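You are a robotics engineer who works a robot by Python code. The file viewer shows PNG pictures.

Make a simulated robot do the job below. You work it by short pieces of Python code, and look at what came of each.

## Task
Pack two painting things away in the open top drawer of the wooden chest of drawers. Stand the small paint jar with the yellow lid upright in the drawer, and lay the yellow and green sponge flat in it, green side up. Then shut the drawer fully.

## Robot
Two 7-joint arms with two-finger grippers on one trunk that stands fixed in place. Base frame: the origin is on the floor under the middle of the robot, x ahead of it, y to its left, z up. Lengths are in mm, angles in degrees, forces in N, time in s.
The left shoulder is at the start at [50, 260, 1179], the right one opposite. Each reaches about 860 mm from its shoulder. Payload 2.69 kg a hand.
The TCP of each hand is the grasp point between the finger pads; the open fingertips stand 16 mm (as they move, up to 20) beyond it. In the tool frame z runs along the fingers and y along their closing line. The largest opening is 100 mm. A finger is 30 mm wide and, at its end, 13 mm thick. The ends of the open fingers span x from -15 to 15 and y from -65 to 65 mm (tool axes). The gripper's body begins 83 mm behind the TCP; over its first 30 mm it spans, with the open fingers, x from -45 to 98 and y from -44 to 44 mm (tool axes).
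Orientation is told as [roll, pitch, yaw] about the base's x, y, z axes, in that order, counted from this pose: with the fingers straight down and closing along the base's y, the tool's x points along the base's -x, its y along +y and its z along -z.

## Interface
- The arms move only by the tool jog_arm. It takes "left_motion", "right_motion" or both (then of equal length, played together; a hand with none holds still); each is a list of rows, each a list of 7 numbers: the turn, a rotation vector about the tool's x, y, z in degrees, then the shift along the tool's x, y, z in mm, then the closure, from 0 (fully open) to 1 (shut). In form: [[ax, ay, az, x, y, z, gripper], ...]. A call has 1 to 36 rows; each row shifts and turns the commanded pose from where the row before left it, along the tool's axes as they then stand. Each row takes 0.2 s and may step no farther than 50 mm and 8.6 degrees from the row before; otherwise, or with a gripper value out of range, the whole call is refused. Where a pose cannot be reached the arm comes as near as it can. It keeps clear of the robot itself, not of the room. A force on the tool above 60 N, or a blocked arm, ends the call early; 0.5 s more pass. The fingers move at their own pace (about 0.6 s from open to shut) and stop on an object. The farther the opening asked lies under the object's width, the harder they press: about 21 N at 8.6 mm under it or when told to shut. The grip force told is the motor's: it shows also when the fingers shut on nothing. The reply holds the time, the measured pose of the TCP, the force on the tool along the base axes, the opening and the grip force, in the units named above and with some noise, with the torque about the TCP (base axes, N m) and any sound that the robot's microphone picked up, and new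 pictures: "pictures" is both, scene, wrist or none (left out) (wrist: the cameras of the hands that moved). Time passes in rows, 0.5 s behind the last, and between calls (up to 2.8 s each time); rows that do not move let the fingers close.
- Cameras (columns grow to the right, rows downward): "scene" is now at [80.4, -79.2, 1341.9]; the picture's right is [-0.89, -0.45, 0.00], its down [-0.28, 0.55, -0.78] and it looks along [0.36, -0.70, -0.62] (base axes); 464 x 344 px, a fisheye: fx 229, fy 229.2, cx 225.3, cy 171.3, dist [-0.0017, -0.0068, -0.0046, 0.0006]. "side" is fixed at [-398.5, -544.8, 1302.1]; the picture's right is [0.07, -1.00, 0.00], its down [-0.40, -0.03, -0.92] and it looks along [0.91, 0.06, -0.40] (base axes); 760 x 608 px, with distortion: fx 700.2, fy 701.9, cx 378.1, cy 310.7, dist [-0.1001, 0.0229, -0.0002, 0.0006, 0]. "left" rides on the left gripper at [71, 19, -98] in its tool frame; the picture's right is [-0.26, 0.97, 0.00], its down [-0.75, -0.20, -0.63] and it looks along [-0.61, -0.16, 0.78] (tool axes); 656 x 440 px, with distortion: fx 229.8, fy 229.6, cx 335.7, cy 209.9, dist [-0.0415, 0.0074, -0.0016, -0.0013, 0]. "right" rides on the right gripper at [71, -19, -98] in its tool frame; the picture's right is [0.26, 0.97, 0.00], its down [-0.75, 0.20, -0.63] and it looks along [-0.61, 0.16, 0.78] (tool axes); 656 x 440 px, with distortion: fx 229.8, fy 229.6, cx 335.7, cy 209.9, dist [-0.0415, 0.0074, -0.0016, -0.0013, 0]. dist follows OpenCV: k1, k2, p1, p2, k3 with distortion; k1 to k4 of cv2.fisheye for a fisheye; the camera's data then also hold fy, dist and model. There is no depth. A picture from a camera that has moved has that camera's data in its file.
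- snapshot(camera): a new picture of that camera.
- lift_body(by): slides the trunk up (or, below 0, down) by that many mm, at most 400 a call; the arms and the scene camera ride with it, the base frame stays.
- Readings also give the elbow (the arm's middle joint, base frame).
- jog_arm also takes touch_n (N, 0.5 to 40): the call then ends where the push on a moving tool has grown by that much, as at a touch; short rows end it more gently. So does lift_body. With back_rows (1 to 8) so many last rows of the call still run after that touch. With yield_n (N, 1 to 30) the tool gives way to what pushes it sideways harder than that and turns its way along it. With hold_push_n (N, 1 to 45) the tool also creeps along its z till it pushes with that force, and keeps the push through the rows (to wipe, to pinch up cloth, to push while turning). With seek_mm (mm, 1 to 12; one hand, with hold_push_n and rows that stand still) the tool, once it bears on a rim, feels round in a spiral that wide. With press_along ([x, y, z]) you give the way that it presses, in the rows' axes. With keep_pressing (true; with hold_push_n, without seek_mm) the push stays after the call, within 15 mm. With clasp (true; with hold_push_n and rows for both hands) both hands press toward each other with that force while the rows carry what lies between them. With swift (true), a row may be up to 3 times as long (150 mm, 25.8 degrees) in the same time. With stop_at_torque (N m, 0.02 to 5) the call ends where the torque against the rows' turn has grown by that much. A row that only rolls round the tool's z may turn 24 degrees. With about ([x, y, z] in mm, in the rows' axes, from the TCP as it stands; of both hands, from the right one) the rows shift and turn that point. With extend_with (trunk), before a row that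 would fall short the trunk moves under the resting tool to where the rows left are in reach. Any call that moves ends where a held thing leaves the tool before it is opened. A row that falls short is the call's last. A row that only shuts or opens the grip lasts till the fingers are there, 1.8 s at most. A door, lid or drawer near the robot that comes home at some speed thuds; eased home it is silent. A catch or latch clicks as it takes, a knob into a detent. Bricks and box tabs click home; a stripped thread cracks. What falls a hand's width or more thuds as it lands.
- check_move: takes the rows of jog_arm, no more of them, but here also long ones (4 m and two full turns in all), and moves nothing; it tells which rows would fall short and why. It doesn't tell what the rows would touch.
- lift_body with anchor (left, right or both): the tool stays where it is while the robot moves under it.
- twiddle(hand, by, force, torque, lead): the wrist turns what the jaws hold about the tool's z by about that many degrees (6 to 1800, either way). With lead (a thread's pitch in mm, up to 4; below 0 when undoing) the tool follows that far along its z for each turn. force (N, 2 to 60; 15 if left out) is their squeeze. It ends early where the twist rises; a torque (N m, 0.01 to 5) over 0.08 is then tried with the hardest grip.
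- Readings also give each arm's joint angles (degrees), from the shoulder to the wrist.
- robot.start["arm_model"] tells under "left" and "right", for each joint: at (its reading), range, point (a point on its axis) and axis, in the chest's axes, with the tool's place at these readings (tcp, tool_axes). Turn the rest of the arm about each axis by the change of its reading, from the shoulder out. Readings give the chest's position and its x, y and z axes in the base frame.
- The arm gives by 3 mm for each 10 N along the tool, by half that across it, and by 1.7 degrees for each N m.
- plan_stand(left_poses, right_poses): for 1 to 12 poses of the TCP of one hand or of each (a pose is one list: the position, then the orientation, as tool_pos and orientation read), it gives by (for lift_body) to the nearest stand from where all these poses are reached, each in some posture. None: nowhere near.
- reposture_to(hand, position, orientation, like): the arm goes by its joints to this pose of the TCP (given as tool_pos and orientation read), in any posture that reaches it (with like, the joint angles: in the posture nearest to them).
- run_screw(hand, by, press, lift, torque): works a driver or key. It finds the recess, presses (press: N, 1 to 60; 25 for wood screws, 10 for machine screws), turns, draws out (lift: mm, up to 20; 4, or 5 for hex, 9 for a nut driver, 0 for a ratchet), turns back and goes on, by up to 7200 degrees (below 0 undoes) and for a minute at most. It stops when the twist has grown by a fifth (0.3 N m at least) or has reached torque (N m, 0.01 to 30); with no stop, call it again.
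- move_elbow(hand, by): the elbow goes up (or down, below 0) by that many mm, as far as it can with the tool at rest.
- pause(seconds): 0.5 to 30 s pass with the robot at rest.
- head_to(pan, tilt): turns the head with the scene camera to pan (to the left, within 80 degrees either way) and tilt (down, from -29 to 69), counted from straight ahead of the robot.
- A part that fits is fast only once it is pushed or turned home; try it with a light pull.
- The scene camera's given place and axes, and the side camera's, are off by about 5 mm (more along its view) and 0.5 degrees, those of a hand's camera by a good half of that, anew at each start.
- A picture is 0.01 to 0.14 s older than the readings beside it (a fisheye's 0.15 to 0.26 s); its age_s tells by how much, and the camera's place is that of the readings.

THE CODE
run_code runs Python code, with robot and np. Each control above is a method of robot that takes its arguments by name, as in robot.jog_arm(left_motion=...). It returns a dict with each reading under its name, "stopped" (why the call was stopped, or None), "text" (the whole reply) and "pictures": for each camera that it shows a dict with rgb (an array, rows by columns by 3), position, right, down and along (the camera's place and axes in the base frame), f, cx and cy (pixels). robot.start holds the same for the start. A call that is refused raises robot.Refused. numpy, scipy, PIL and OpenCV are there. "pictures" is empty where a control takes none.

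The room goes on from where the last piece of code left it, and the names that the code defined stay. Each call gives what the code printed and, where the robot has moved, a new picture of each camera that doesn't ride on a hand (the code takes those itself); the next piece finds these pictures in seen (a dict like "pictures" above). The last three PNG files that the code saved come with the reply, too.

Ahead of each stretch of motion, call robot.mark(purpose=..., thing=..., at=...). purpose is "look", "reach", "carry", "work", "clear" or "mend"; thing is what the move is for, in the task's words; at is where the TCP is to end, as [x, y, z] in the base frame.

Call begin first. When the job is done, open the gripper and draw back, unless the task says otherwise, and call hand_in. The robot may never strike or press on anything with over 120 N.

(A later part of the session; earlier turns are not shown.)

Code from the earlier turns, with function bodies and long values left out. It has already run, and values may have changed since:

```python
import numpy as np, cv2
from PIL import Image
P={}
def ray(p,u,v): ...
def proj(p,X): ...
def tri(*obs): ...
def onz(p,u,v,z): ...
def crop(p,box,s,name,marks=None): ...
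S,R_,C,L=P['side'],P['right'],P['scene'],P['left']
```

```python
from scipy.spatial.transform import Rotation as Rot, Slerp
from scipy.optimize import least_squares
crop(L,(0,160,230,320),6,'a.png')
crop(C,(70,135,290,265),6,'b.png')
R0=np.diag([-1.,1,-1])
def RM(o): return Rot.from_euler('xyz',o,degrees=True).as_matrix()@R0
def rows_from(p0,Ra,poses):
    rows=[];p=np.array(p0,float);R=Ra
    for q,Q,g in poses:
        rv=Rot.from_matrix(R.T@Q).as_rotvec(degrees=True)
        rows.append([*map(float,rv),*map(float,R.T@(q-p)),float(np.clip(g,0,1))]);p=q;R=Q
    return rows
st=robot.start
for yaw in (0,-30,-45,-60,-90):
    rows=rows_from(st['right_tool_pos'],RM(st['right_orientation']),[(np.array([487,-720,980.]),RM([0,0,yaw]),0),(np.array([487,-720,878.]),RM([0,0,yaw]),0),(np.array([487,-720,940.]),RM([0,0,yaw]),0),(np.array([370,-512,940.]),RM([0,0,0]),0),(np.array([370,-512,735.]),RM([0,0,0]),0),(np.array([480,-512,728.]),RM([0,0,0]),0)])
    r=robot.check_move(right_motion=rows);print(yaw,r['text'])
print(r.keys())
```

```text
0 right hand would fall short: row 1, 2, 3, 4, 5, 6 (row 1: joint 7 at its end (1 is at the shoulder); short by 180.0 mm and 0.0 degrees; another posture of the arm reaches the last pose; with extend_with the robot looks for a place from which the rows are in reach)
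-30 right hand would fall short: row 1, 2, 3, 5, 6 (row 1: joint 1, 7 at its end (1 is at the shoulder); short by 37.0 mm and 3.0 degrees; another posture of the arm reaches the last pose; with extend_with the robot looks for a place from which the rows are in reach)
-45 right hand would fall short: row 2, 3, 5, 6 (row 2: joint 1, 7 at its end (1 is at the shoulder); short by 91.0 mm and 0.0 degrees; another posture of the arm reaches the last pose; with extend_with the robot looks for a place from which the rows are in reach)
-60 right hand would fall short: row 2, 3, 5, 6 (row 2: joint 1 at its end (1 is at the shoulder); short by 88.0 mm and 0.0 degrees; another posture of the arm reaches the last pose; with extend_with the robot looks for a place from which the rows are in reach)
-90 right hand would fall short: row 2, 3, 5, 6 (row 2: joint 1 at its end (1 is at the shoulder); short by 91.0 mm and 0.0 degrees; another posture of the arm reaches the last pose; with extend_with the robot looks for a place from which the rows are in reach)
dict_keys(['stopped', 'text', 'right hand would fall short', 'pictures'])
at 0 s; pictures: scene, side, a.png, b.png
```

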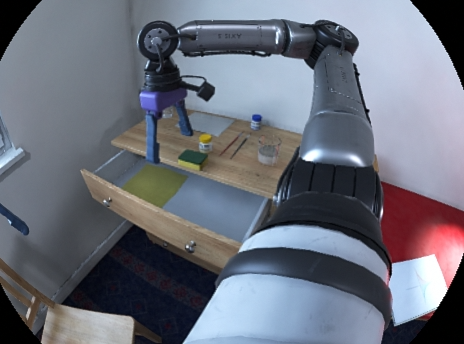

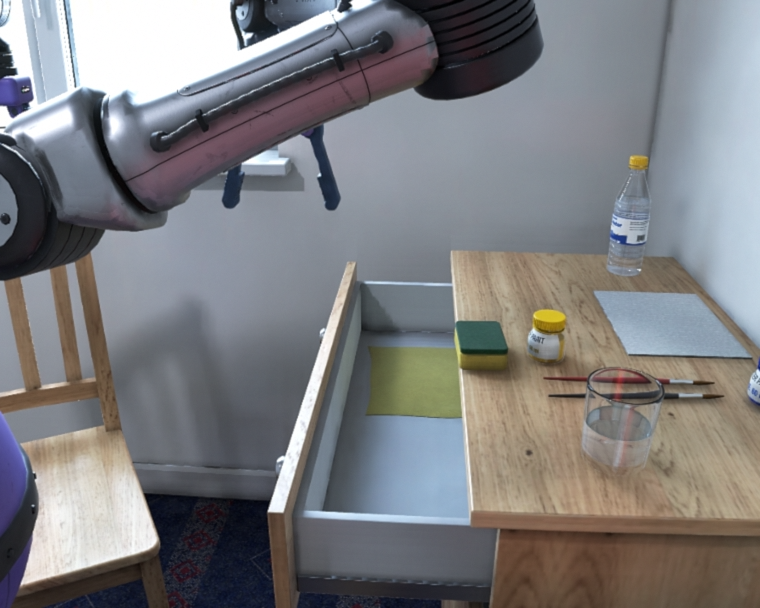

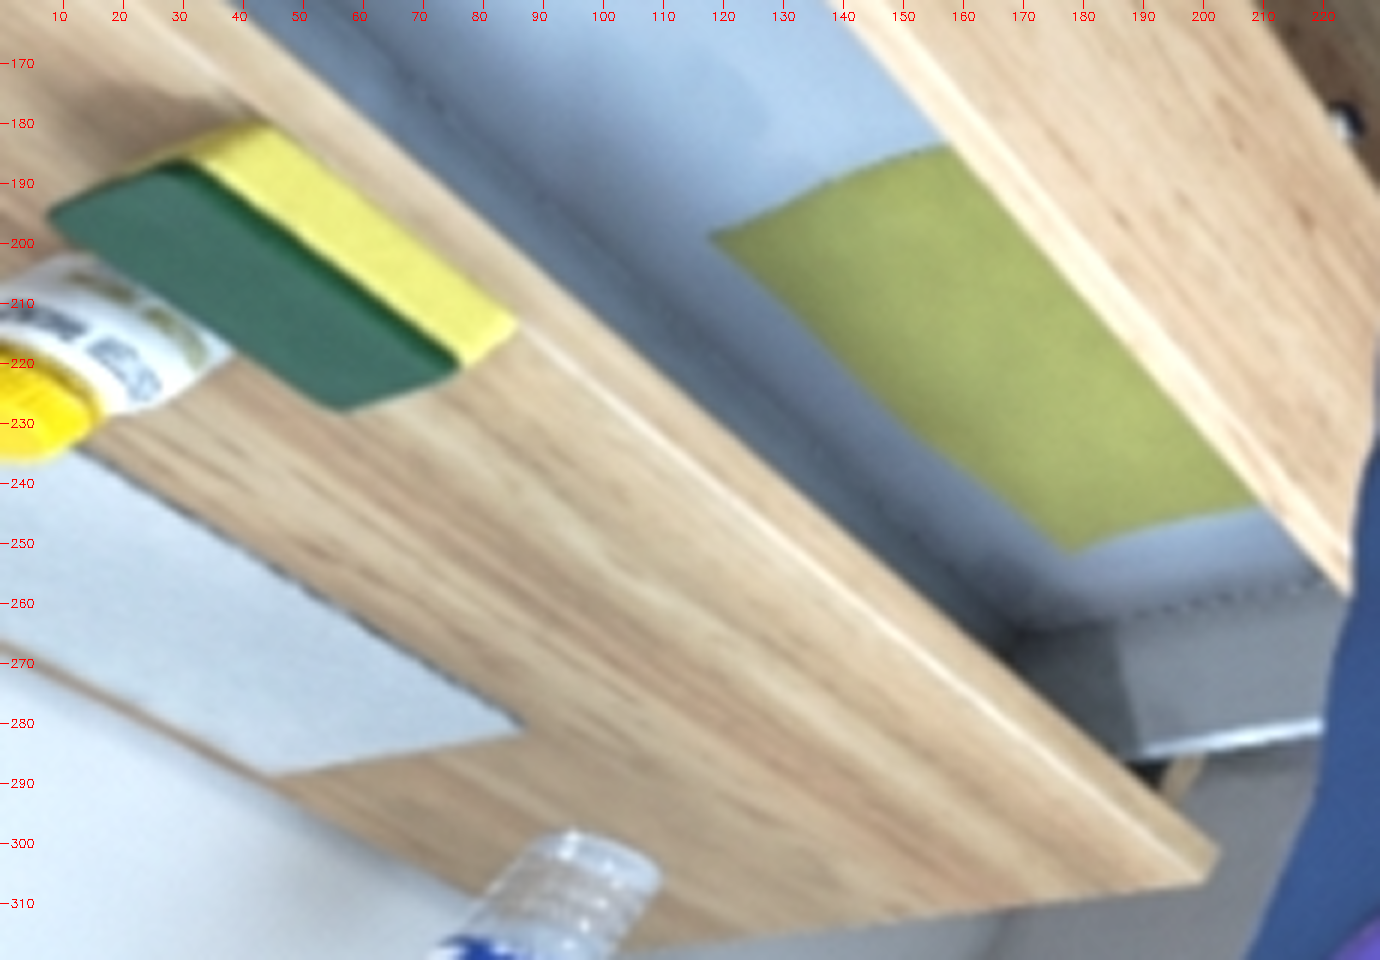

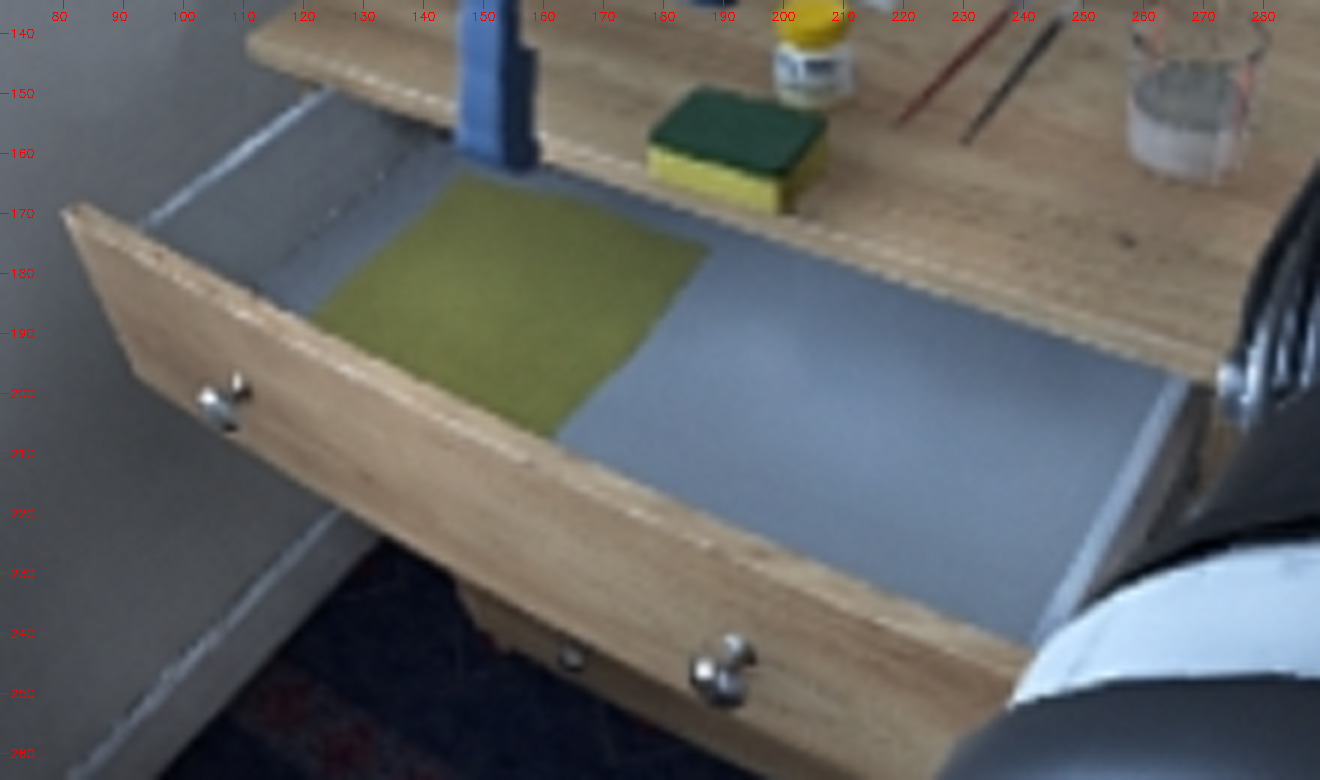

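```python
AM=robot.start['arm_model']['right']
def fk(q,chest_z=1179.):
    T=np.eye(4);pts=[]
    for i in range(7):
        a=np.array(AM['axis'][i],float);a/=np.linalg.norm(a);p=np.array(AM['point'][i])
        pts.append(T[:3,:3]@p+T[:3,3])
        Ri=Rot.from_rotvec(a*np.radians(q[i]-AM['at'][i])).as_matrix()
        Ti=np.eye(4);Ti[:3,:3]=Ri;Ti[:3,3]=p-Ri@p;T=T@Ti
    off=np.array([0,0,chest_z])
    return T[:3,:3]@np.array(AM['tcp'])+T[:3,3]+off,T[:3,:3]@np.array(AM['tool_axes']).T,np.array(pts)+off
lo,hi=np.array(AM['range']).T
def ik(p,R,q0,cz=1179.,w=0.02):
    def f(q):
        a,B,_=fk(q,cz)
        return np.r_[a-p,Rot.from_matrix(B@R.T).as_rotvec(degrees=True)*5,w*(q-q0)]
    s=least_squares(f,np.clip(q0,lo+.1,hi-.1),bounds=(lo,hi))
    return s.x,np.linalg.norm(s.fun[:6])
q0=np.array(AM['at'])
for yj,ys in ((0,0),(-45,0),(-90,0),(-90,-90)):
    poses=[[487,-720,960,0,0,yj],[487,-720,878,0,0,yj],[370,-512,900,0,0,ys],[370,-512,735,0,0,ys],[489,-628,868,0,0,ys],[480,-512,728,0,0,ys]]
    print(yj,ys,robot.plan_stand(right_poses=poses)['text'])
def simulate(wps,q,cz,n=8):
    p,R,_=fk(q,cz)
    for w in wps:
        p1=np.array(w[:3],float);R1=RM(w[3:]);sl=Slerp([0,1],Rot.from_matrix([R,R1]))
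        for t in np.linspace(0,1,n+1)[1:]:
            q,e=ik(p+(p1-p)*t,sl(t).as_matrix(),q,cz)
        print(w,q.round(0),round(e,1),'elbow',fk(q,cz)[2][3].round(0));p,R=p1,R1
    return q
for cz in (1179,1060,960):
    print(cz);simulate([[487,-720,960,0,0,-45],[487,-720,878,0,0,-45],[487,-720,930,0,0,-45],[370,-512,930,0,0,0],[370,-512,735,0,0,0],[370,-512,930,0,0,0],[489,-628,930,0,0,0],[489,-628,868,0,0,0],[480,-512,890,0,0,0],[480,-512,728,0,0,0]],q0,cz)
```

```text
0 0 by: None
-45 0 by: None
-90 0 by: None
-90 -90 by: None
1179
[487, -720, 960, 0, 0, -45] [ -66.  127.   11.   36.  -31.   73. -172.] 3.5 elbow [ 242. -521. 1243.]
[487, -720, 878, 0, 0, -45] [ -66.  127.    1.   48.  -24.   56. -172.] 27.7 elbow [ 242. -522. 1242.]
[487, -720, 930, 0, 0, -45] [ -66.  127.    7.   41.  -28.   67. -172.] 10.4 elbow [ 242. -521. 1243.]
[370, -512, 930, 0, 0, 0] [ -21.  127.  -17.  109.  -60.   45. -172.] 0.0 elbow [ 136. -527. 1353.]
[370, -512, 735, 0, 0, 0] [ -66.  128.    0.   96.  -64.   21. -167.] 7.7 elbow [ 242. -522. 1242.]
[370, -512, 930, 0, 0, 0] [ -21.  127.  -17.  109.  -60.   45. -172.] 0.0 elbow [ 136. -527. 1353.]
[489, -628, 930, 0, 0, 0] [ -66.  108.   50.   77.  -84.   73. -172.] 48.1 elbow [ 162. -569. 1214.]
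[489, -628, 868, 0, 0, 0] [ -66.  112.   36.   76.  -79.   60. -172.] 50.0 elbow [ 181. -561. 1219.]
[480, -512, 890, 0, 0, 0] [ -65.  115.   40.   85.  -76.   64. -168.] 0.0 elbow [ 192. -554. 1229.]
[480, -512, 728, 0, 0, 0] [ -66.  135.    4.   88.  -52.   24. -172.] 61.1 elbow [ 273. -491. 1256.]
1060
[487, -720, 960, 0, 0, -45] [ -61.  127.   32.   25.  -52.   92. -171.] 0.0 elbow [ 239. -518. 1144.]
[487, -720, 878, 0, 0, -45] [ -66.  124.   27.   33.  -47.   81. -169.] 0.0 elbow [ 233. -528. 1122.]
[487, -720, 930, 0, 0, -45] [ -61.  126.   27.   29.  -48.   87. -170.] 0.0 elbow [ 234. -523. 1140.]
[370, -512, 930, 0, 0, 0] [  12.   99.   -6.  108.  -80.   93. -163.] 0.0 elbow [  59. -586. 1113.]
[370, -512, 735, 0, 0, 0] [   6.   86.  -23.  106.  -99.   74. -162.] 0.0 elbow [  72. -588. 1029.]
[370, -512, 930, 0, 0, 0] [  12.  100.   -6.  108.  -79.   92. -163.] 0.0 elbow [  58. -585. 1120.]
[489, -628, 930, 0, 0, 0] [ -66.  106.   71.   76.  -89.   94. -172.] 52.0 elbow [ 153. -572. 1099.]
[489, -628, 868, 0, 0, 0] [ -66.  106.   60.   77.  -87.   84. -172.] 49.1 elbow [ 154. -572. 1095.]
[480, -512, 890, 0, 0, 0] [ -65.  109.   64.   87.  -82.   88. -167.] 0.0 elbow [ 164. -567. 1103.]
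[480, -512, 728, 0, 0, 0] [ -66.  121.   30.   83.  -69.   54. -170.] 0.0 elbow [ 218. -539. 1116.]
960
[487, -720, 960, 0, 0, -45] [ -61.  129.   71.   17.  -89.  106. -172.] 15.0 elbow [ 246. -506. 1062.]
[487, -720, 878, 0, 0, -45] [ -66.  126.   56.   21.  -72.   98. -171.] 0.0 elbow [ 243. -519. 1033.]
[487, -720, 930, 0, 0, -45] [ -65.  127.   74.   17.  -90.  105. -172.] 8.1 elbow [ 248. -510. 1047.]
[370, -512, 930, 0, 0, 0] [ -40.   96.   67.  101.  -79.  115. -161.] 0.0 elbow [  91. -586.  996.]
[370, -512, 735, 0, 0, 0] [ -54.   88.   52.  110.  -92.   88. -162.] 0.0 elbow [  59. -590.  951.]
[370, -512, 930, 0, 0, 0] [ -40.   96.   66.  101.  -79.  115. -161.] 0.0 elbow [  91. -586.  996.]
[489, -628, 930, 0, 0, 0] [ -62.  109.   82.   72.  -90.  108. -172.] 60.7 elbow [ 165. -564. 1017.]
[489, -628, 868, 0, 0, 0] [ -66.  107.   77.   75.  -90.  100. -172.] 54.6 elbow [ 157. -570. 1003.]
[480, -512, 890, 0, 0, 0] [ -66.  111.   80.   82.  -83.  104. -167.] 0.0 elbow [ 174. -562. 1013.]
[480, -512, 728, 0, 0, 0] [ -66.  110.   54.   87.  -81.   77. -167.] 0.0 elbow [ 171. -565. 1001.]
at 0 s; pictures: scene, side
```

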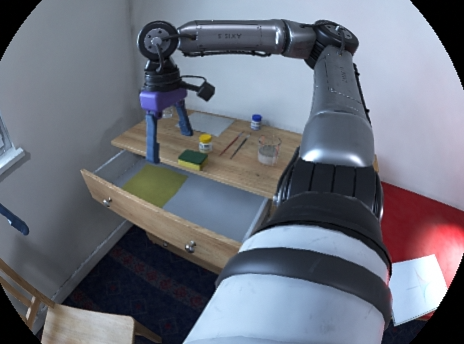

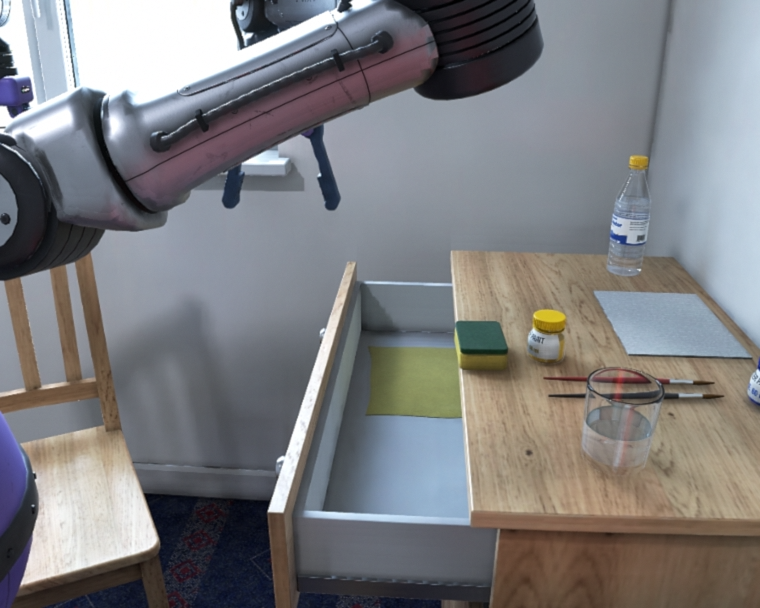

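```python
def chk(wps,dz=0,st=None):
    st=st or robot.start
    rows=rows_from(st['right_tool_pos'],RM(st['right_orientation']),[(np.array(w[:3],float)+[0,0,dz],RM(w[3:]),0) for w in wps])
    return robot.check_move(right_motion=rows)['text']
print(RM([0,-12,-90])[:,2],RM([40,0,-180])[:,2])
def seq(t):
    return [[487,-690,970,0,-t,-90],[487,-720,878,0,-t,-90],[487,-720,935,0,-t,-90],[400,-530,930,0,-t,-160],[360,-512,880,0,-t,-179],[360,-512,735,0,-t,-179],[360,-512,900,0,-t,-179],[489,-628,930,0,0,-179],[489,-628,868,0,0,-179],[489,-628,900,0,0,-179],[480,-512,890,0,0,-179],[480,-512,725,0,0,-179],[480,-512,880,0,0,-179],[480,-350,880,40,0,-179],[480,-350,780,40,0,-179],[480,-600,780,40,0,-179]]
for t in (0,12,20):
  for dz in (0,80,120,160,200):
    print(t,dz,chk(seq(t),dz))
simulate(seq(12),q0,1179-130)
print('chair back top',tri((R_,600,313),(L,660,190)), 'seat corner',tri((R_,405,132),(L,311,90)))
```

```text
[ 2.77555756e-17 -2.07911691e-01 -9.78147601e-01] [ 7.87187789e-17 -6.42787610e-01 -7.66044443e-01]
0 0 right hand would fall short: row 2, 3, 6, 12, 13, 14, 15, 16 (row 2: joint 1 at its end (1 is at the shoulder); short by 58.0 mm and 0.0 degrees; another posture of the arm reaches the last pose; with extend_with the robot looks for a place from which the rows are in reach)
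0 80 right hand would fall short: row 2, 15, 16 (row 2: joint 1 at its end (1 is at the shoulder); short by 7.0 mm and 0.0 degrees; another posture of the arm reaches the last pose; with extend_with the robot looks for a place from which the rows are in reach)
0 120 right hand would fall short: row 15 (row 15: joint 1, 2 at its end (1 is at the shoulder); short by 41.0 mm and 0.0 degrees; another posture of the arm reaches the last pose; with extend_with the robot looks for a place from which the rows are in reach)
0 160 every row is in reach
0 200 right hand would fall short: row 3 (row 3: joint 1 at its end (1 is at the shoulder); short by 9.0 mm and 0.0 degrees; another posture of the arm reaches the last pose; with extend_with the robot looks for a place from which the rows are in reach)
12 0 right hand would fall short: row 2, 6, 12, 13, 14, 15, 16 (row 2: joint 1 at its end (1 is at the shoulder); short by 20.0 mm and 0.0 degrees; another posture of the arm reaches the last pose; with extend_with the robot looks for a place from which the rows are in reach)
12 80 right hand would fall short: row 15, 16 (row 15: joint 1, 2 at its end (1 is at the shoulder); short by 79.0 mm and 0.0 degrees; another posture of the arm reaches the last pose; with extend_with the robot looks for a place from which the rows are in reach)
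12 120 right hand would fall short: row 15 (row 15: joint 1, 2 at its end (1 is at the shoulder); short by 41.0 mm and 0.0 degrees; another posture of the arm reaches the last pose; with extend_with the robot looks for a place from which the rows are in reach)
12 160 every row is in reach
12 200 every row is in reach
20 0 right hand would fall short: row 2, 6, 7, 12, 13, 14, 15, 16 (row 2: joint 1 at its end (1 is at the shoulder); short by 4.0 mm and 0.0 degrees; another posture of the arm reaches the last pose; with extend_with the robot looks for a place from which the rows are in reach)
20 80 right hand would fall short: row 15, 16 (row 15: joint 1, 2 at its end (1 is at the shoulder); short by 79.0 mm and 0.0 degrees; another posture of the arm reaches the last pose; with extend_with the robot looks for a place from which the rows are in reach)
20 120 right hand would fall short: row 15 (row 15: joint 1, 2 at its end (1 is at the shoulder); short by 41.0 mm and 0.0 degrees; another posture of the arm reaches the last pose; with extend_with the robot looks for a place from which the rows are in reach)
20 160 every row is in reach
20 200 every row is in reach
[487, -690, 970, 0, -12, -90] [ -41.  124.   22.   54.  -68.   83. -107.] 0.0 elbow [ 189. -530. 1179.]
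[487, -720, 878, 0, -12, -90] [ -54.  121.   24.   50.  -65.   73. -110.] 0.0 elbow [ 204. -538. 1138.]
[487, -720, 935, 0, -12, -90] [ -49.  123.   23.   48.  -65.   79. -112.] 0.0 elbow [ 202. -533. 1158.]
[400, -530, 930, 0, -12, -160] [-20. 123.   6.  94. -62.  85. -13.] 0.0 elbow [ 131. -535. 1213.]
[360, -512, 880, 0, -12, -179] [-14. 119.  -4. 103. -62.  78.   9.] 0.0 elbow [ 108. -548. 1201.]
[360, -512, 735, 0, -12, -179] [-42. 117.   4. 100. -70.  59.  12.] 0.0 elbow [ 165. -554. 1146.]
[360, -512, 900, 0, -12, -179] [-11. 121.  -4. 103. -60.  80.   8.] 0.0 elbow [ 103. -544. 1210.]
[489, -628, 930, 0, 0, -179] [-40. 125.  14.  61. -52.  79. -17.] 0.0 elbow [ 189. -527. 1185.]
[489, -628, 868, 0, 0, -179] [-46. 123.  15.  64. -52.  71. -16.] 0.0 elbow [ 197. -533. 1164.]
[489, -628, 900, 0, 0, -179] [-42. 124.  14.  63. -52.  75. -16.] 0.0 elbow [ 192. -531. 1175.]
[480, -512, 890, 0, 0, -179] [-34. 127.  12.  87. -55.  67.   4.] 0.0 elbow [ 180. -520. 1207.]
[480, -512, 725, 0, 0, -179] [-59. 128.  15.  83. -57.  47.   4.] 0.0 elbow [ 237. -517. 1139.]
[480, -512, 880, 0, 0, -179] [-35. 127.  11.  87. -55.  66.   4.] 0.0 elbow [ 182. -520. 1204.]
[480, -350, 880, 40, 0, -179] [-56. 147.  42. 104. -89.  92.  58.] 0.0 elbow [ 294. -428. 1195.]
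[480, -350, 780, 40, 0, -179] [-66. 147.  39. 104. -97.  83.  64.] 16.6 elbow [ 315. -429. 1150.]
[480, -600, 780, 40, 0, -179] [ -59.  126.   22.   90. -108.   69.   37.] 0.0 elbow [ 231. -523. 1135.]
chair back top (array([693.1, 473.5, 921.1]), [5.3, 5.3]) seat corner (array([503. , -96.7, 431.5]), [0.7, 0.7])
at 0 s; pictures: scene, side
```

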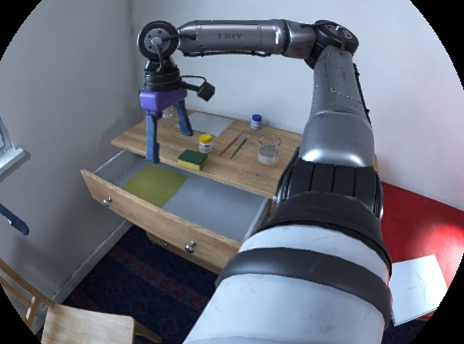

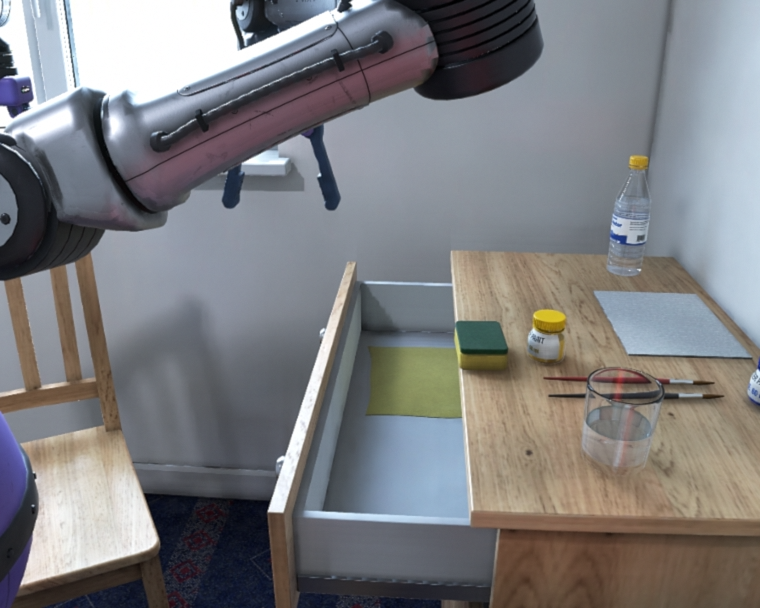

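```python
robot.mark(purpose="reach",thing="small paint jar with the yellow lid",at=[358,-381,950])
last=robot.lift_body(by=-160)
print(last['text'])
P1={c:robot.snapshot(camera=c)['pictures'][c] for c in ('right','left','scene')}
Image.fromarray(P1['right']['rgb']).resize((1312,880),Image.LANCZOS).save('a.png')
Image.fromarray(P1['left']['rgb']).resize((1312,880),Image.LANCZOS).save('b.png')
```

```text
time: 2.5
left_tool_pos: [445.1, 0.1, 957.1]
left_orientation: [0.0, 0.0, -0.1]
left_contact_force: [-0.4, 0.4, 0.3]
left_moment: [0.01, 0.05, 0.02]
left_width: 99.8
left_grip_force: 0.0
left_joint angles: [110.0, 11.6, -90.5, 88.5, -70.5, 94.0, -102.4]
left_elbow: [356.6, 304.2, 1132.7]
right_tool_pos: [359.5, -380.8, 950.6]
right_orientation: [0.0, -0.2, -0.1]
right_contact_force: [-0.1, -0.1, -0.5]
right_moment: [-0.03, 0.03, 0.0]
right_width: 99.9
right_grip_force: 0.0
right_joint angles: [-12.3, 111.8, 26.8, 120.3, -65.0, 90.4, -142.1]
right_elbow: [94.9, -564.2, 1145.0]
trunk travel left (down, up): [-77.0, 245.0]
chest position: [-0.2, -0.4, 1020.5]
chest axes: [[1.0, 0.0, 0.0], [0.0, 1.0, 0.0], [0.0, 0.0, 1.0]]
head pan, tilt: [-62.9, 38.3]
at 3 s; pictures: scene, side, a.png, b.png
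```

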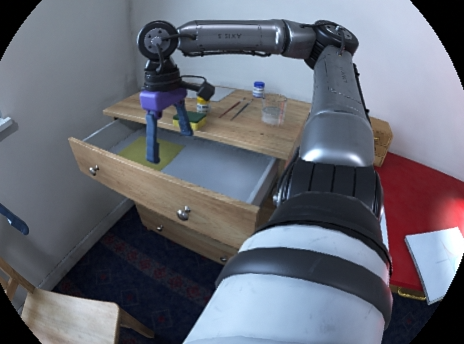

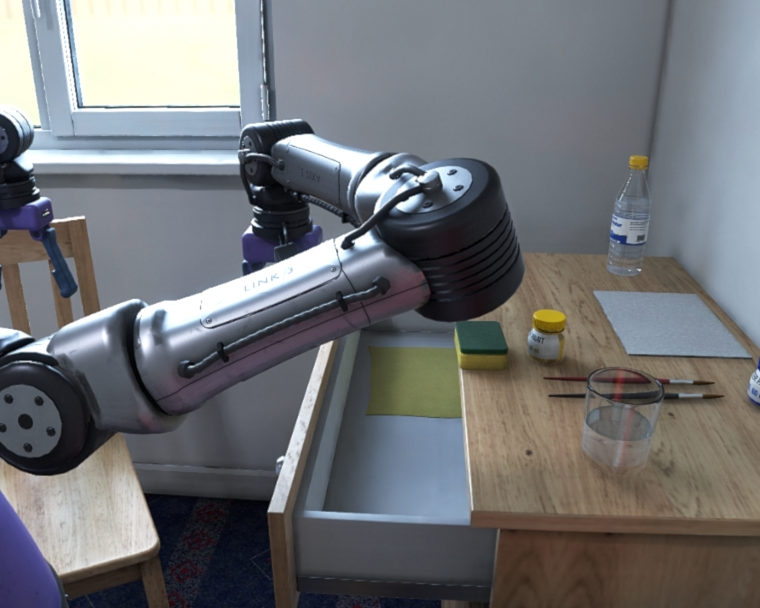

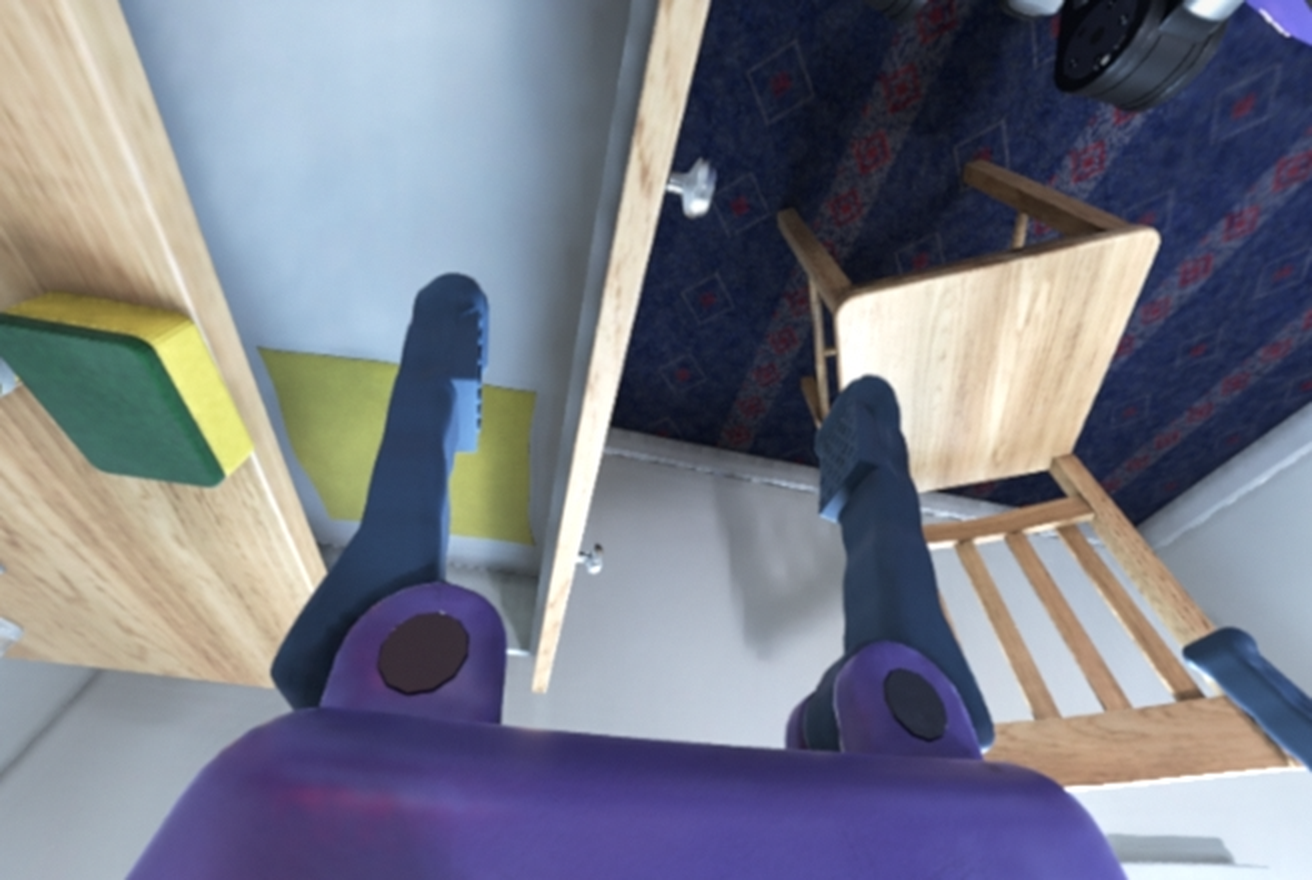

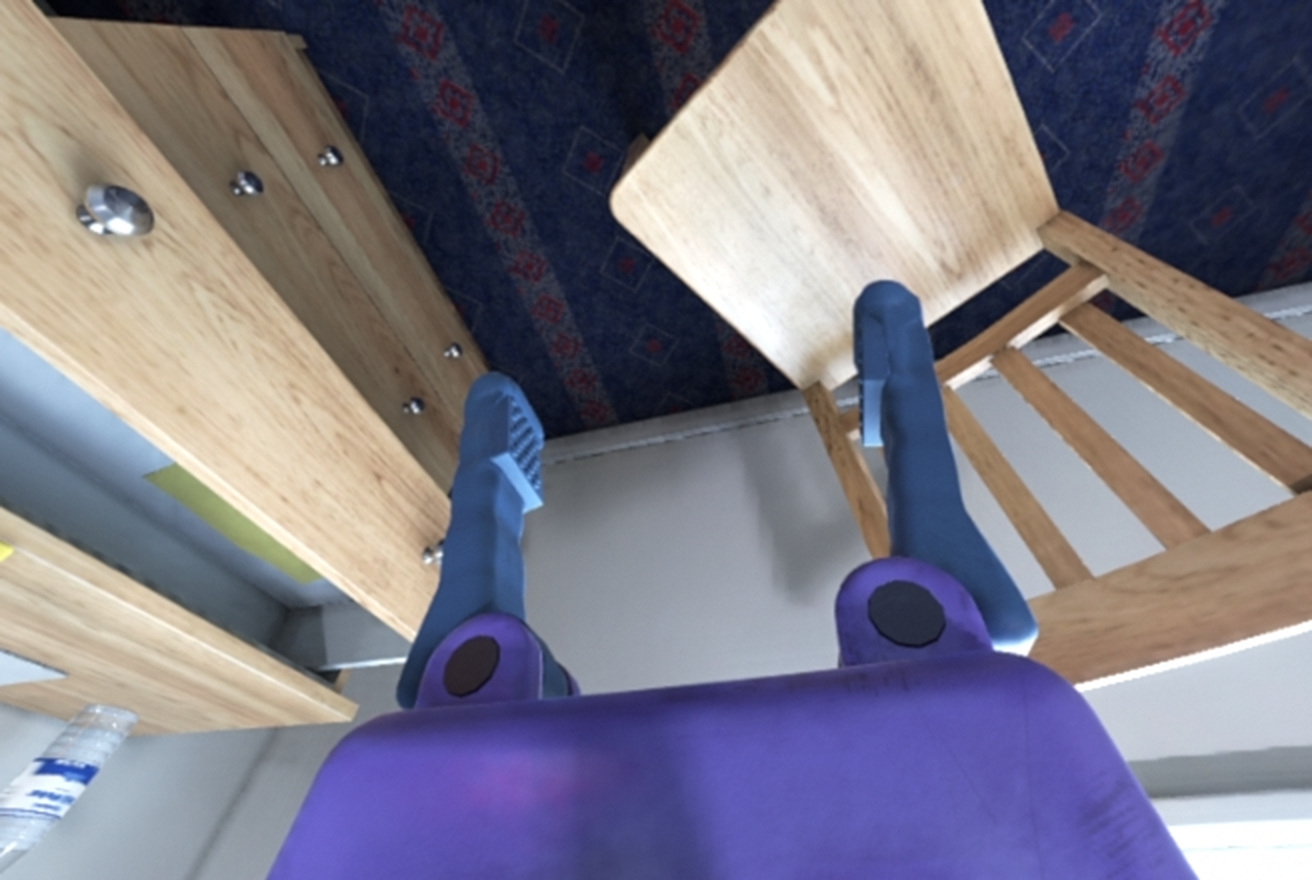

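```python
R1,L1=P1['right'],P1['left']
print('cloth near-right',tri((R1,128.5,173),(L,117.5,199),(L1,71.3,237.7),(C,188,176)))
print('cloth near-left',tri((R1,267.5,195.7),(R_,282.3,157.8),(S,365.3,415)))
print('cloth far-right',tri((R1,165.5,259),(L,178,251.7),(L1,151.5,291.5),(C,146.5,163)))
print('cloth far-left',tri((R1,267,272),(R_,278,229),(S,367.7,346)))
from scipy.interpolate import PchipInterpolator
def path(wps,step=40,turn=7.5,st=None,g0=None,blend=40,ease=True):
    """wps: [x,y,z,roll,pitch,yaw,g]; corners rounded, eased speed"""
    st=st or last
    o=np.array(st['right_orientation'],float)
    o[2]+=360*np.round((wps[0][5]-o[2])/360)
    W=np.array([[*st['right_tool_pos'],*o,G if g0 is None else g0]]+list(wps),float)
    D=[W[0]]
    for i in range(1,len(W)-1):
        la=np.linalg.norm(W[i,:3]-W[i-1,:3]);lb=np.linalg.norm(W[i+1,:3]-W[i,:3])
        a=W[i]+(W[i-1]-W[i])*min(.5,blend/max(la,1e-6));b=W[i]+(W[i+1]-W[i])*min(.5,blend/max(lb,1e-6))
        D+=[(1-t)**2*a+2*t*(1-t)*W[i]+t*t*b for t in np.linspace(0,1,12)]
    D=np.array(D+[W[-1]])
    c=[max(np.linalg.norm(b[:3]-a[:3])/step,np.degrees(Rot.from_matrix(RM(a[3:6]).T@RM(b[3:6])).magnitude())/turn,1e-9) for a,b in zip(D[:-1],D[1:])]
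    s=np.r_[0,np.cumsum(c)];n=1
    while True:
        w=np.array([min(1,(i+1)*.4,(n-i)*.35) if ease else 1. for i in range(n)])
        if w.sum()>=s[-1]:break
        n+=1
    u=np.cumsum(w)/w.sum()*s[-1]
    Q=np.stack([np.interp(u,s,D[:,k]) for k in range(7)],1)
    return rows_from(W[0,:3],RM(W[0,3:6]),[(q[:3],RM(q[3:6]),q[6]) for q in Q]),Q
def show(r):
    print('stopped:',r['stopped']);print('\n'.join(l for l in r['text'].split('\n') if not l.startswith(('left_','chest axes','head','trunk'))))
def run(rows,**kw):
    global last,G
    last=robot.jog_arm(right_motion=rows,**kw);G=rows[-1][6];show(last);return last
def wrist(name='w.png'):
    p=robot.snapshot(camera='right')['pictures']['right'];Image.fromarray(p['rgb']).resize((1312,880),Image.LANCZOS).save(name);return p
G=0
rows,Q=path([[487,-702,960,0,-12,-90,0.15]],step=42,turn=8)
print(len(rows),robot.check_move(right_motion=rows)['text'])
```

```text
cloth near-right (array([ 590.7, -717. ,  679.3]), [5.0, 4.9, 2.5, 6.7])
cloth near-left (array([ 562.7, -460.5,  698.7]), [0.3, 0.1, 0.3])
cloth far-right (array([ 842.7, -700.9,  679.2]), [4.8, 6.6, 3.1, 5.8])
cloth far-left (array([ 797.8, -445.4,  704.7]), [1.4, 0.5, 1.0])
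14 every row is in reach
at 3 s; pictures: scene, side
```

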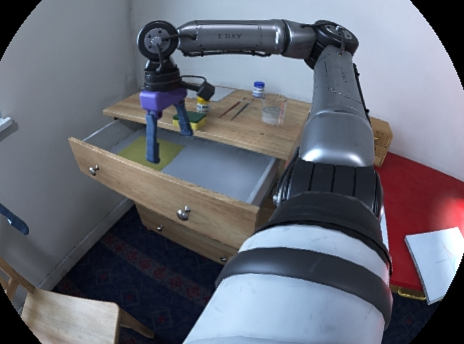

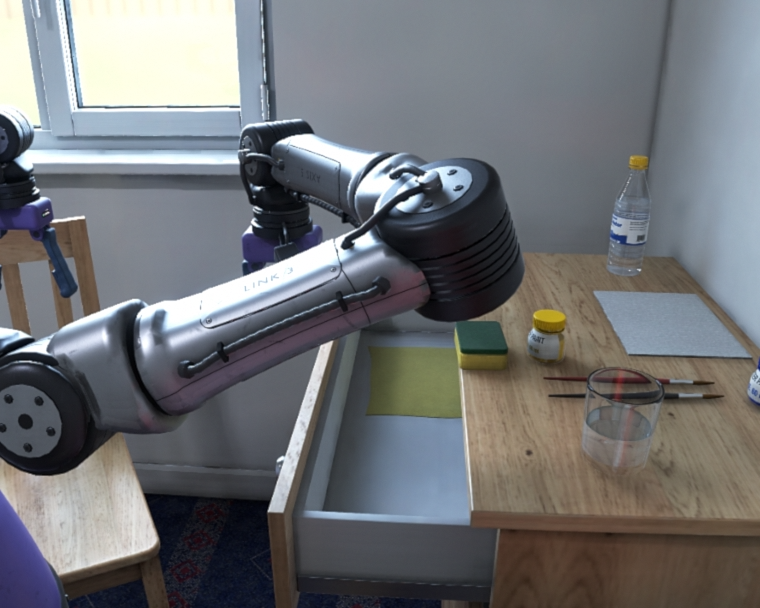

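```python
robot.mark(purpose="reach",thing="small paint jar with the yellow lid",at=[487,-702,960])
run(rows)
R2=wrist()
```

```text
stopped: None
time: 5.7
right_tool_pos: [486.4, -702.9, 958.5]
right_orientation: [-0.2, -11.7, -90.0]
right_contact_force: [0.4, 0.0, -0.3]
right_moment: [0.02, 0.02, -0.05]
right_width: 85.0
right_grip_force: 0.1
right_joint angles: [-42.6, 125.6, 21.4, 48.2, -64.4, 84.5, -112.0]
right_elbow: [197.7, -524.8, 1154.5]
right joints allow a turn about the tool's z of: [300.0, -60.0]
chest position: [-0.1, -0.4, 1020.4]
at 6 s; pictures: scene, side, w.png
```

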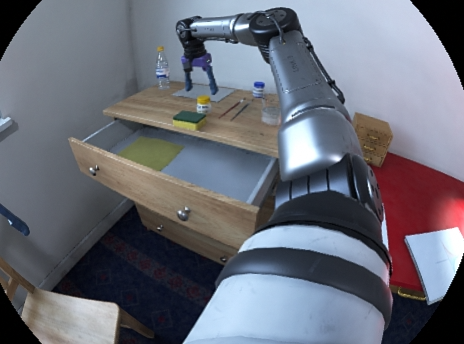

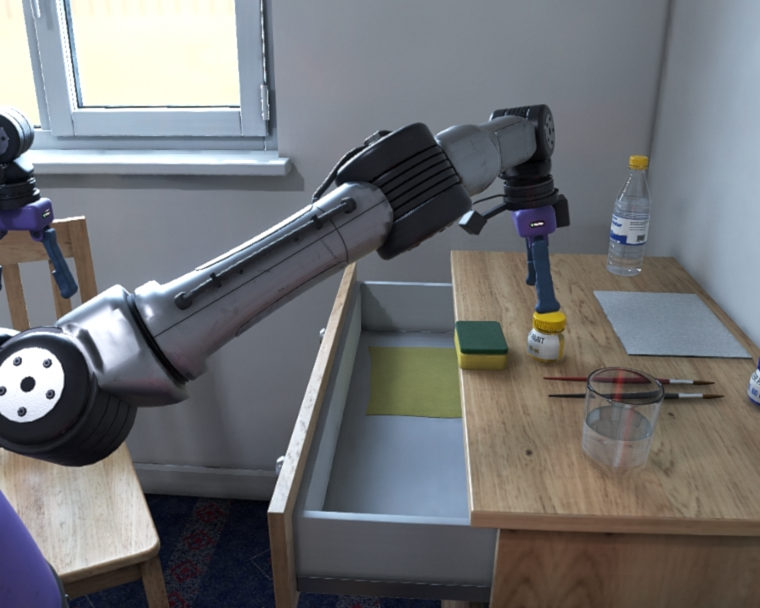

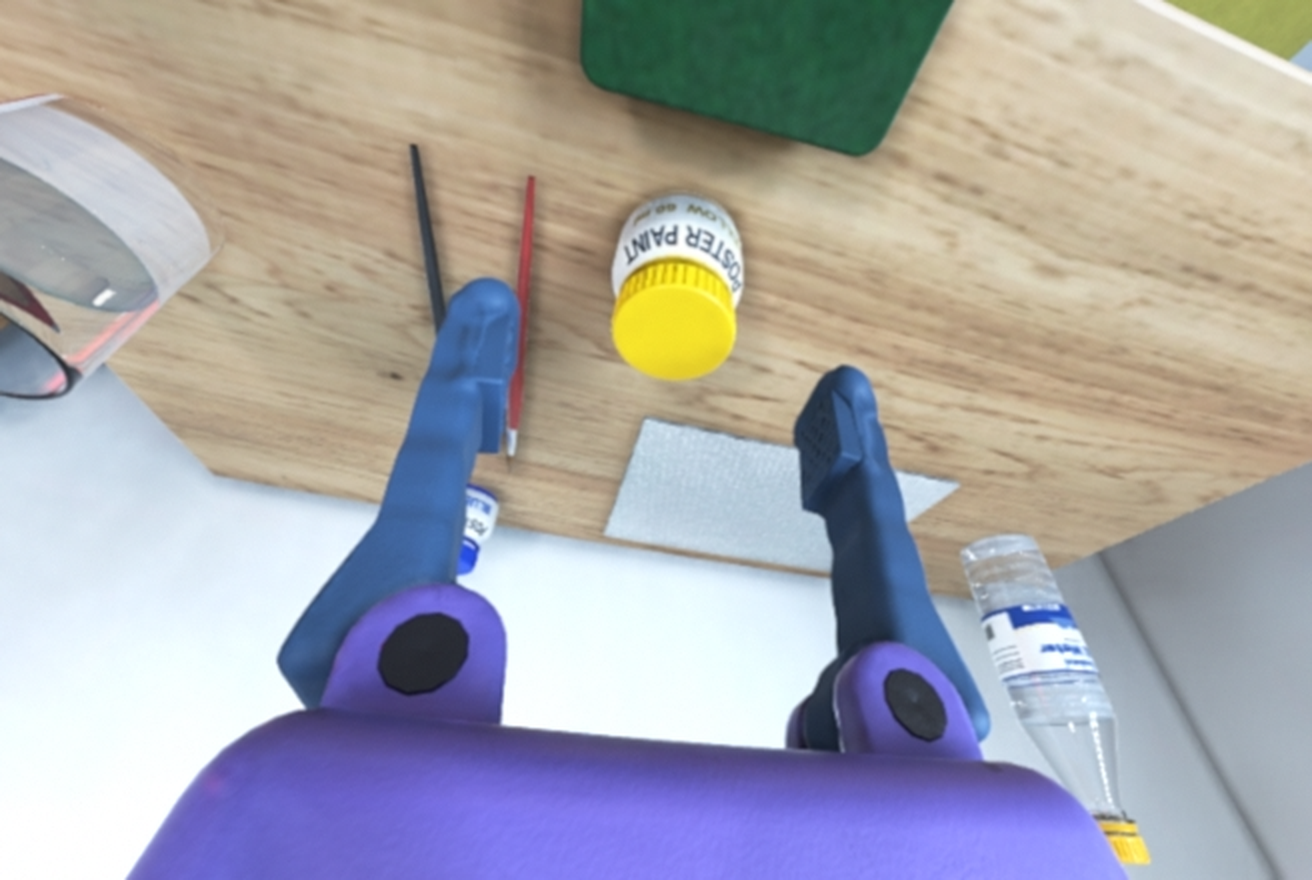

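```python
print('lid',tri((R2,336.5,165.5),(R_,68.5,135.3),(S,549,315.2)),tri((R2,336.5,165.5),(R_,68.5,135.3)))
print('red end',tri((R2,265.5,88),(R_,97.5,77),(S,543,377.5)),tri((R2,265.5,88),(R_,97.5,77)))
print('black end',tri((R2,206.5,72),(R_,85,37.8),(S,548.5,396)))
print('sponge nr',tri((R2,289,41),(R_,122,106),(S,508,348.5)),'fr',tri((R2,436.5,80),(R_,142.5,165),(S,498,320.5)))
def circ(c,r,n=24): return np.array([[c[0]+r*np.cos(a),c[1]+r*np.sin(a),c[2]] for a in np.linspace(0,2*np.pi,n,endpoint=False)])
J=tri((R2,336.5,165.5),(R_,68.5,135.3),(S,549,315.2))[0]
pts=np.r_[circ(J,22),circ([J[0],J[1],852],25)]
crop(R2,(270,70,400,200),7,'a.png',proj(R2,pts))
crop(R_,(35,80,205,190),6,'b.png',proj(R_,pts))
crop(seen['side'],(480,230,600,380),6,'c.png',proj(S,np.r_[pts,[np.array(last['right_tool_pos'])+RM(last['right_orientation'])@[0,s*46,17] for s in(-1,1)]]))
```

```text
lid (array([ 487.7, -720.3,  913.2]), [2.7, 2.2, 2.0]) (array([ 489.2, -724.1,  907.8]), [1.9, 1.9])
red end (array([ 422.5, -708.5,  852. ]), [1.7, 1.8, 1.6]) (array([ 422.4, -710.1,  848.2]), [1.1, 1.1])
black end (array([ 376.6, -708.8,  850.9]), [1.3, 1.4, 1.5])
sponge nr (array([ 442.5, -661.8,  883.2]), [1.5, 2.2, 1.9]) fr (array([ 534.6, -657. ,  882.9]), [1.8, 2.4, 1.3])
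at 6 s; pictures: a.png, b.png, c.png
```

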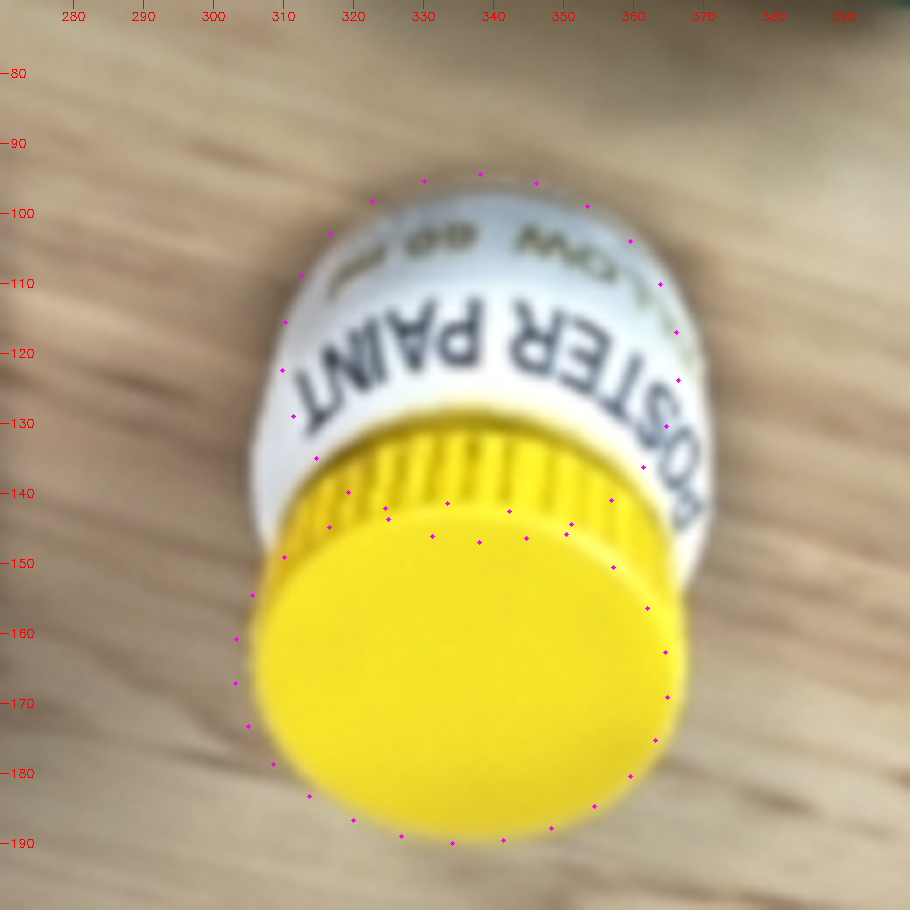

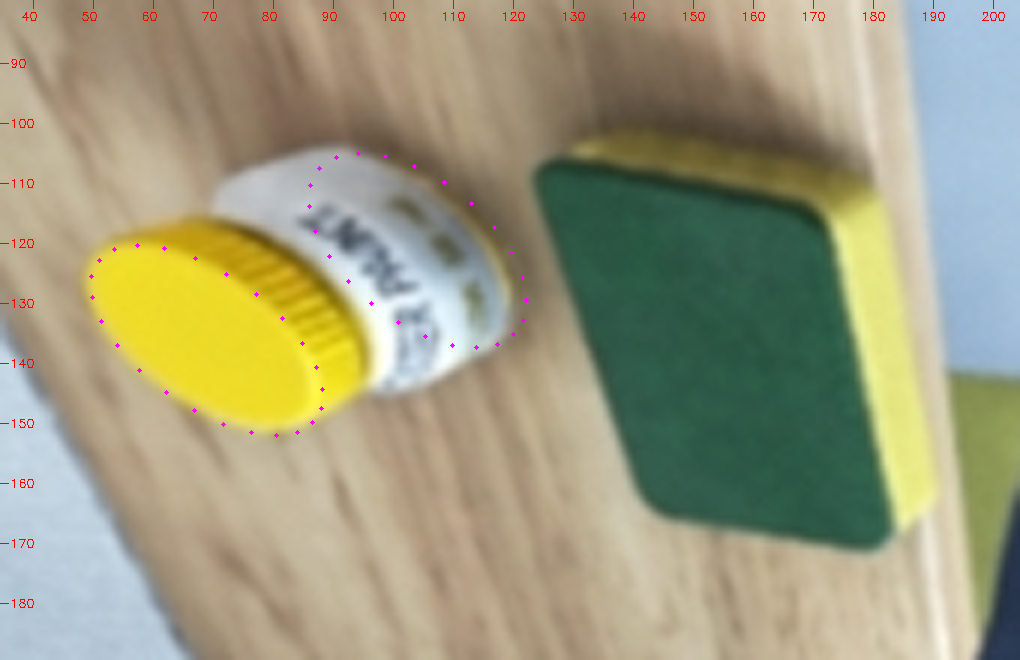

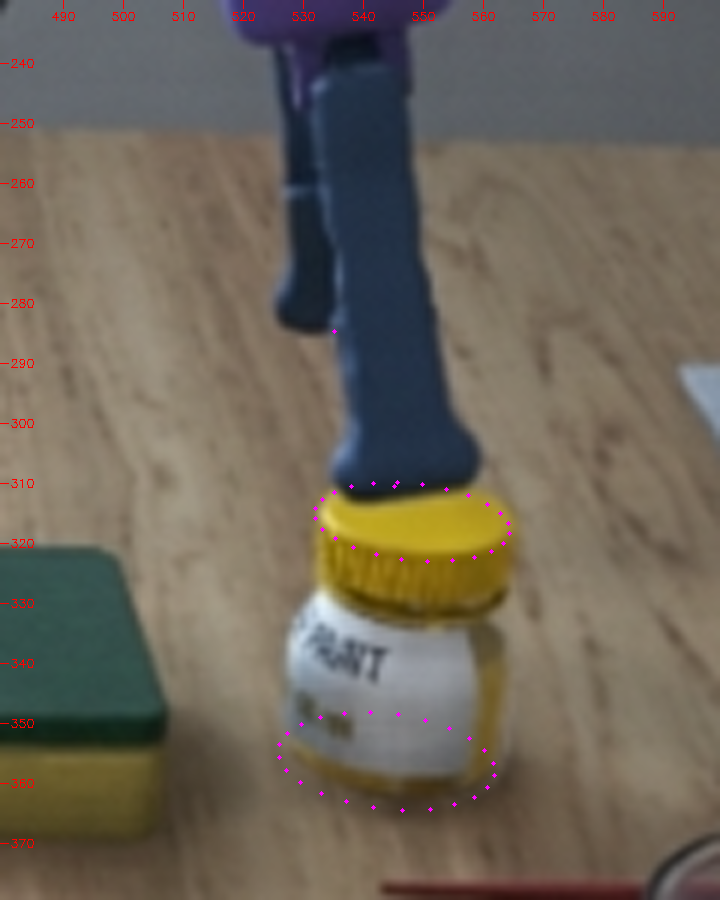

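```python
robot.mark(purpose="reach",thing="small paint jar with the yellow lid",at=[489,-720.5,879])
rows,Q=path([[489,-720.5,879,0,-12,-90,0.24]],step=22)
print(robot.check_move(right_motion=rows)['text'])
rows+=[[0,0,0,0,0,0,0.42],[0,0,0,0,0,0,0.64]]
run(rows)
R3=wrist()
```

```text
every row is in reach
stopped: None
time: 8.3
right_tool_pos: [488.6, -720.9, 877.9]
right_orientation: [-0.1, -12.3, -90.1]
right_contact_force: [-0.2, 0.4, -0.6]
right_mean force: [0.19, -0.23, -0.05]
right_moment: [0.01, 0.01, -0.03]
right_width: 51.9
right_grip_force: 21.1
right_joint angles: [-51.1, 122.5, 22.6, 49.0, -64.6, 75.6, -111.4]
right_elbow: [205.9, -535.6, 1120.0]
right joints allow a turn about the tool's z of: [300.0, -60.0]
chest position: [0.6, 0.4, 1018.2]
at 8 s; pictures: scene, side, w.png
```

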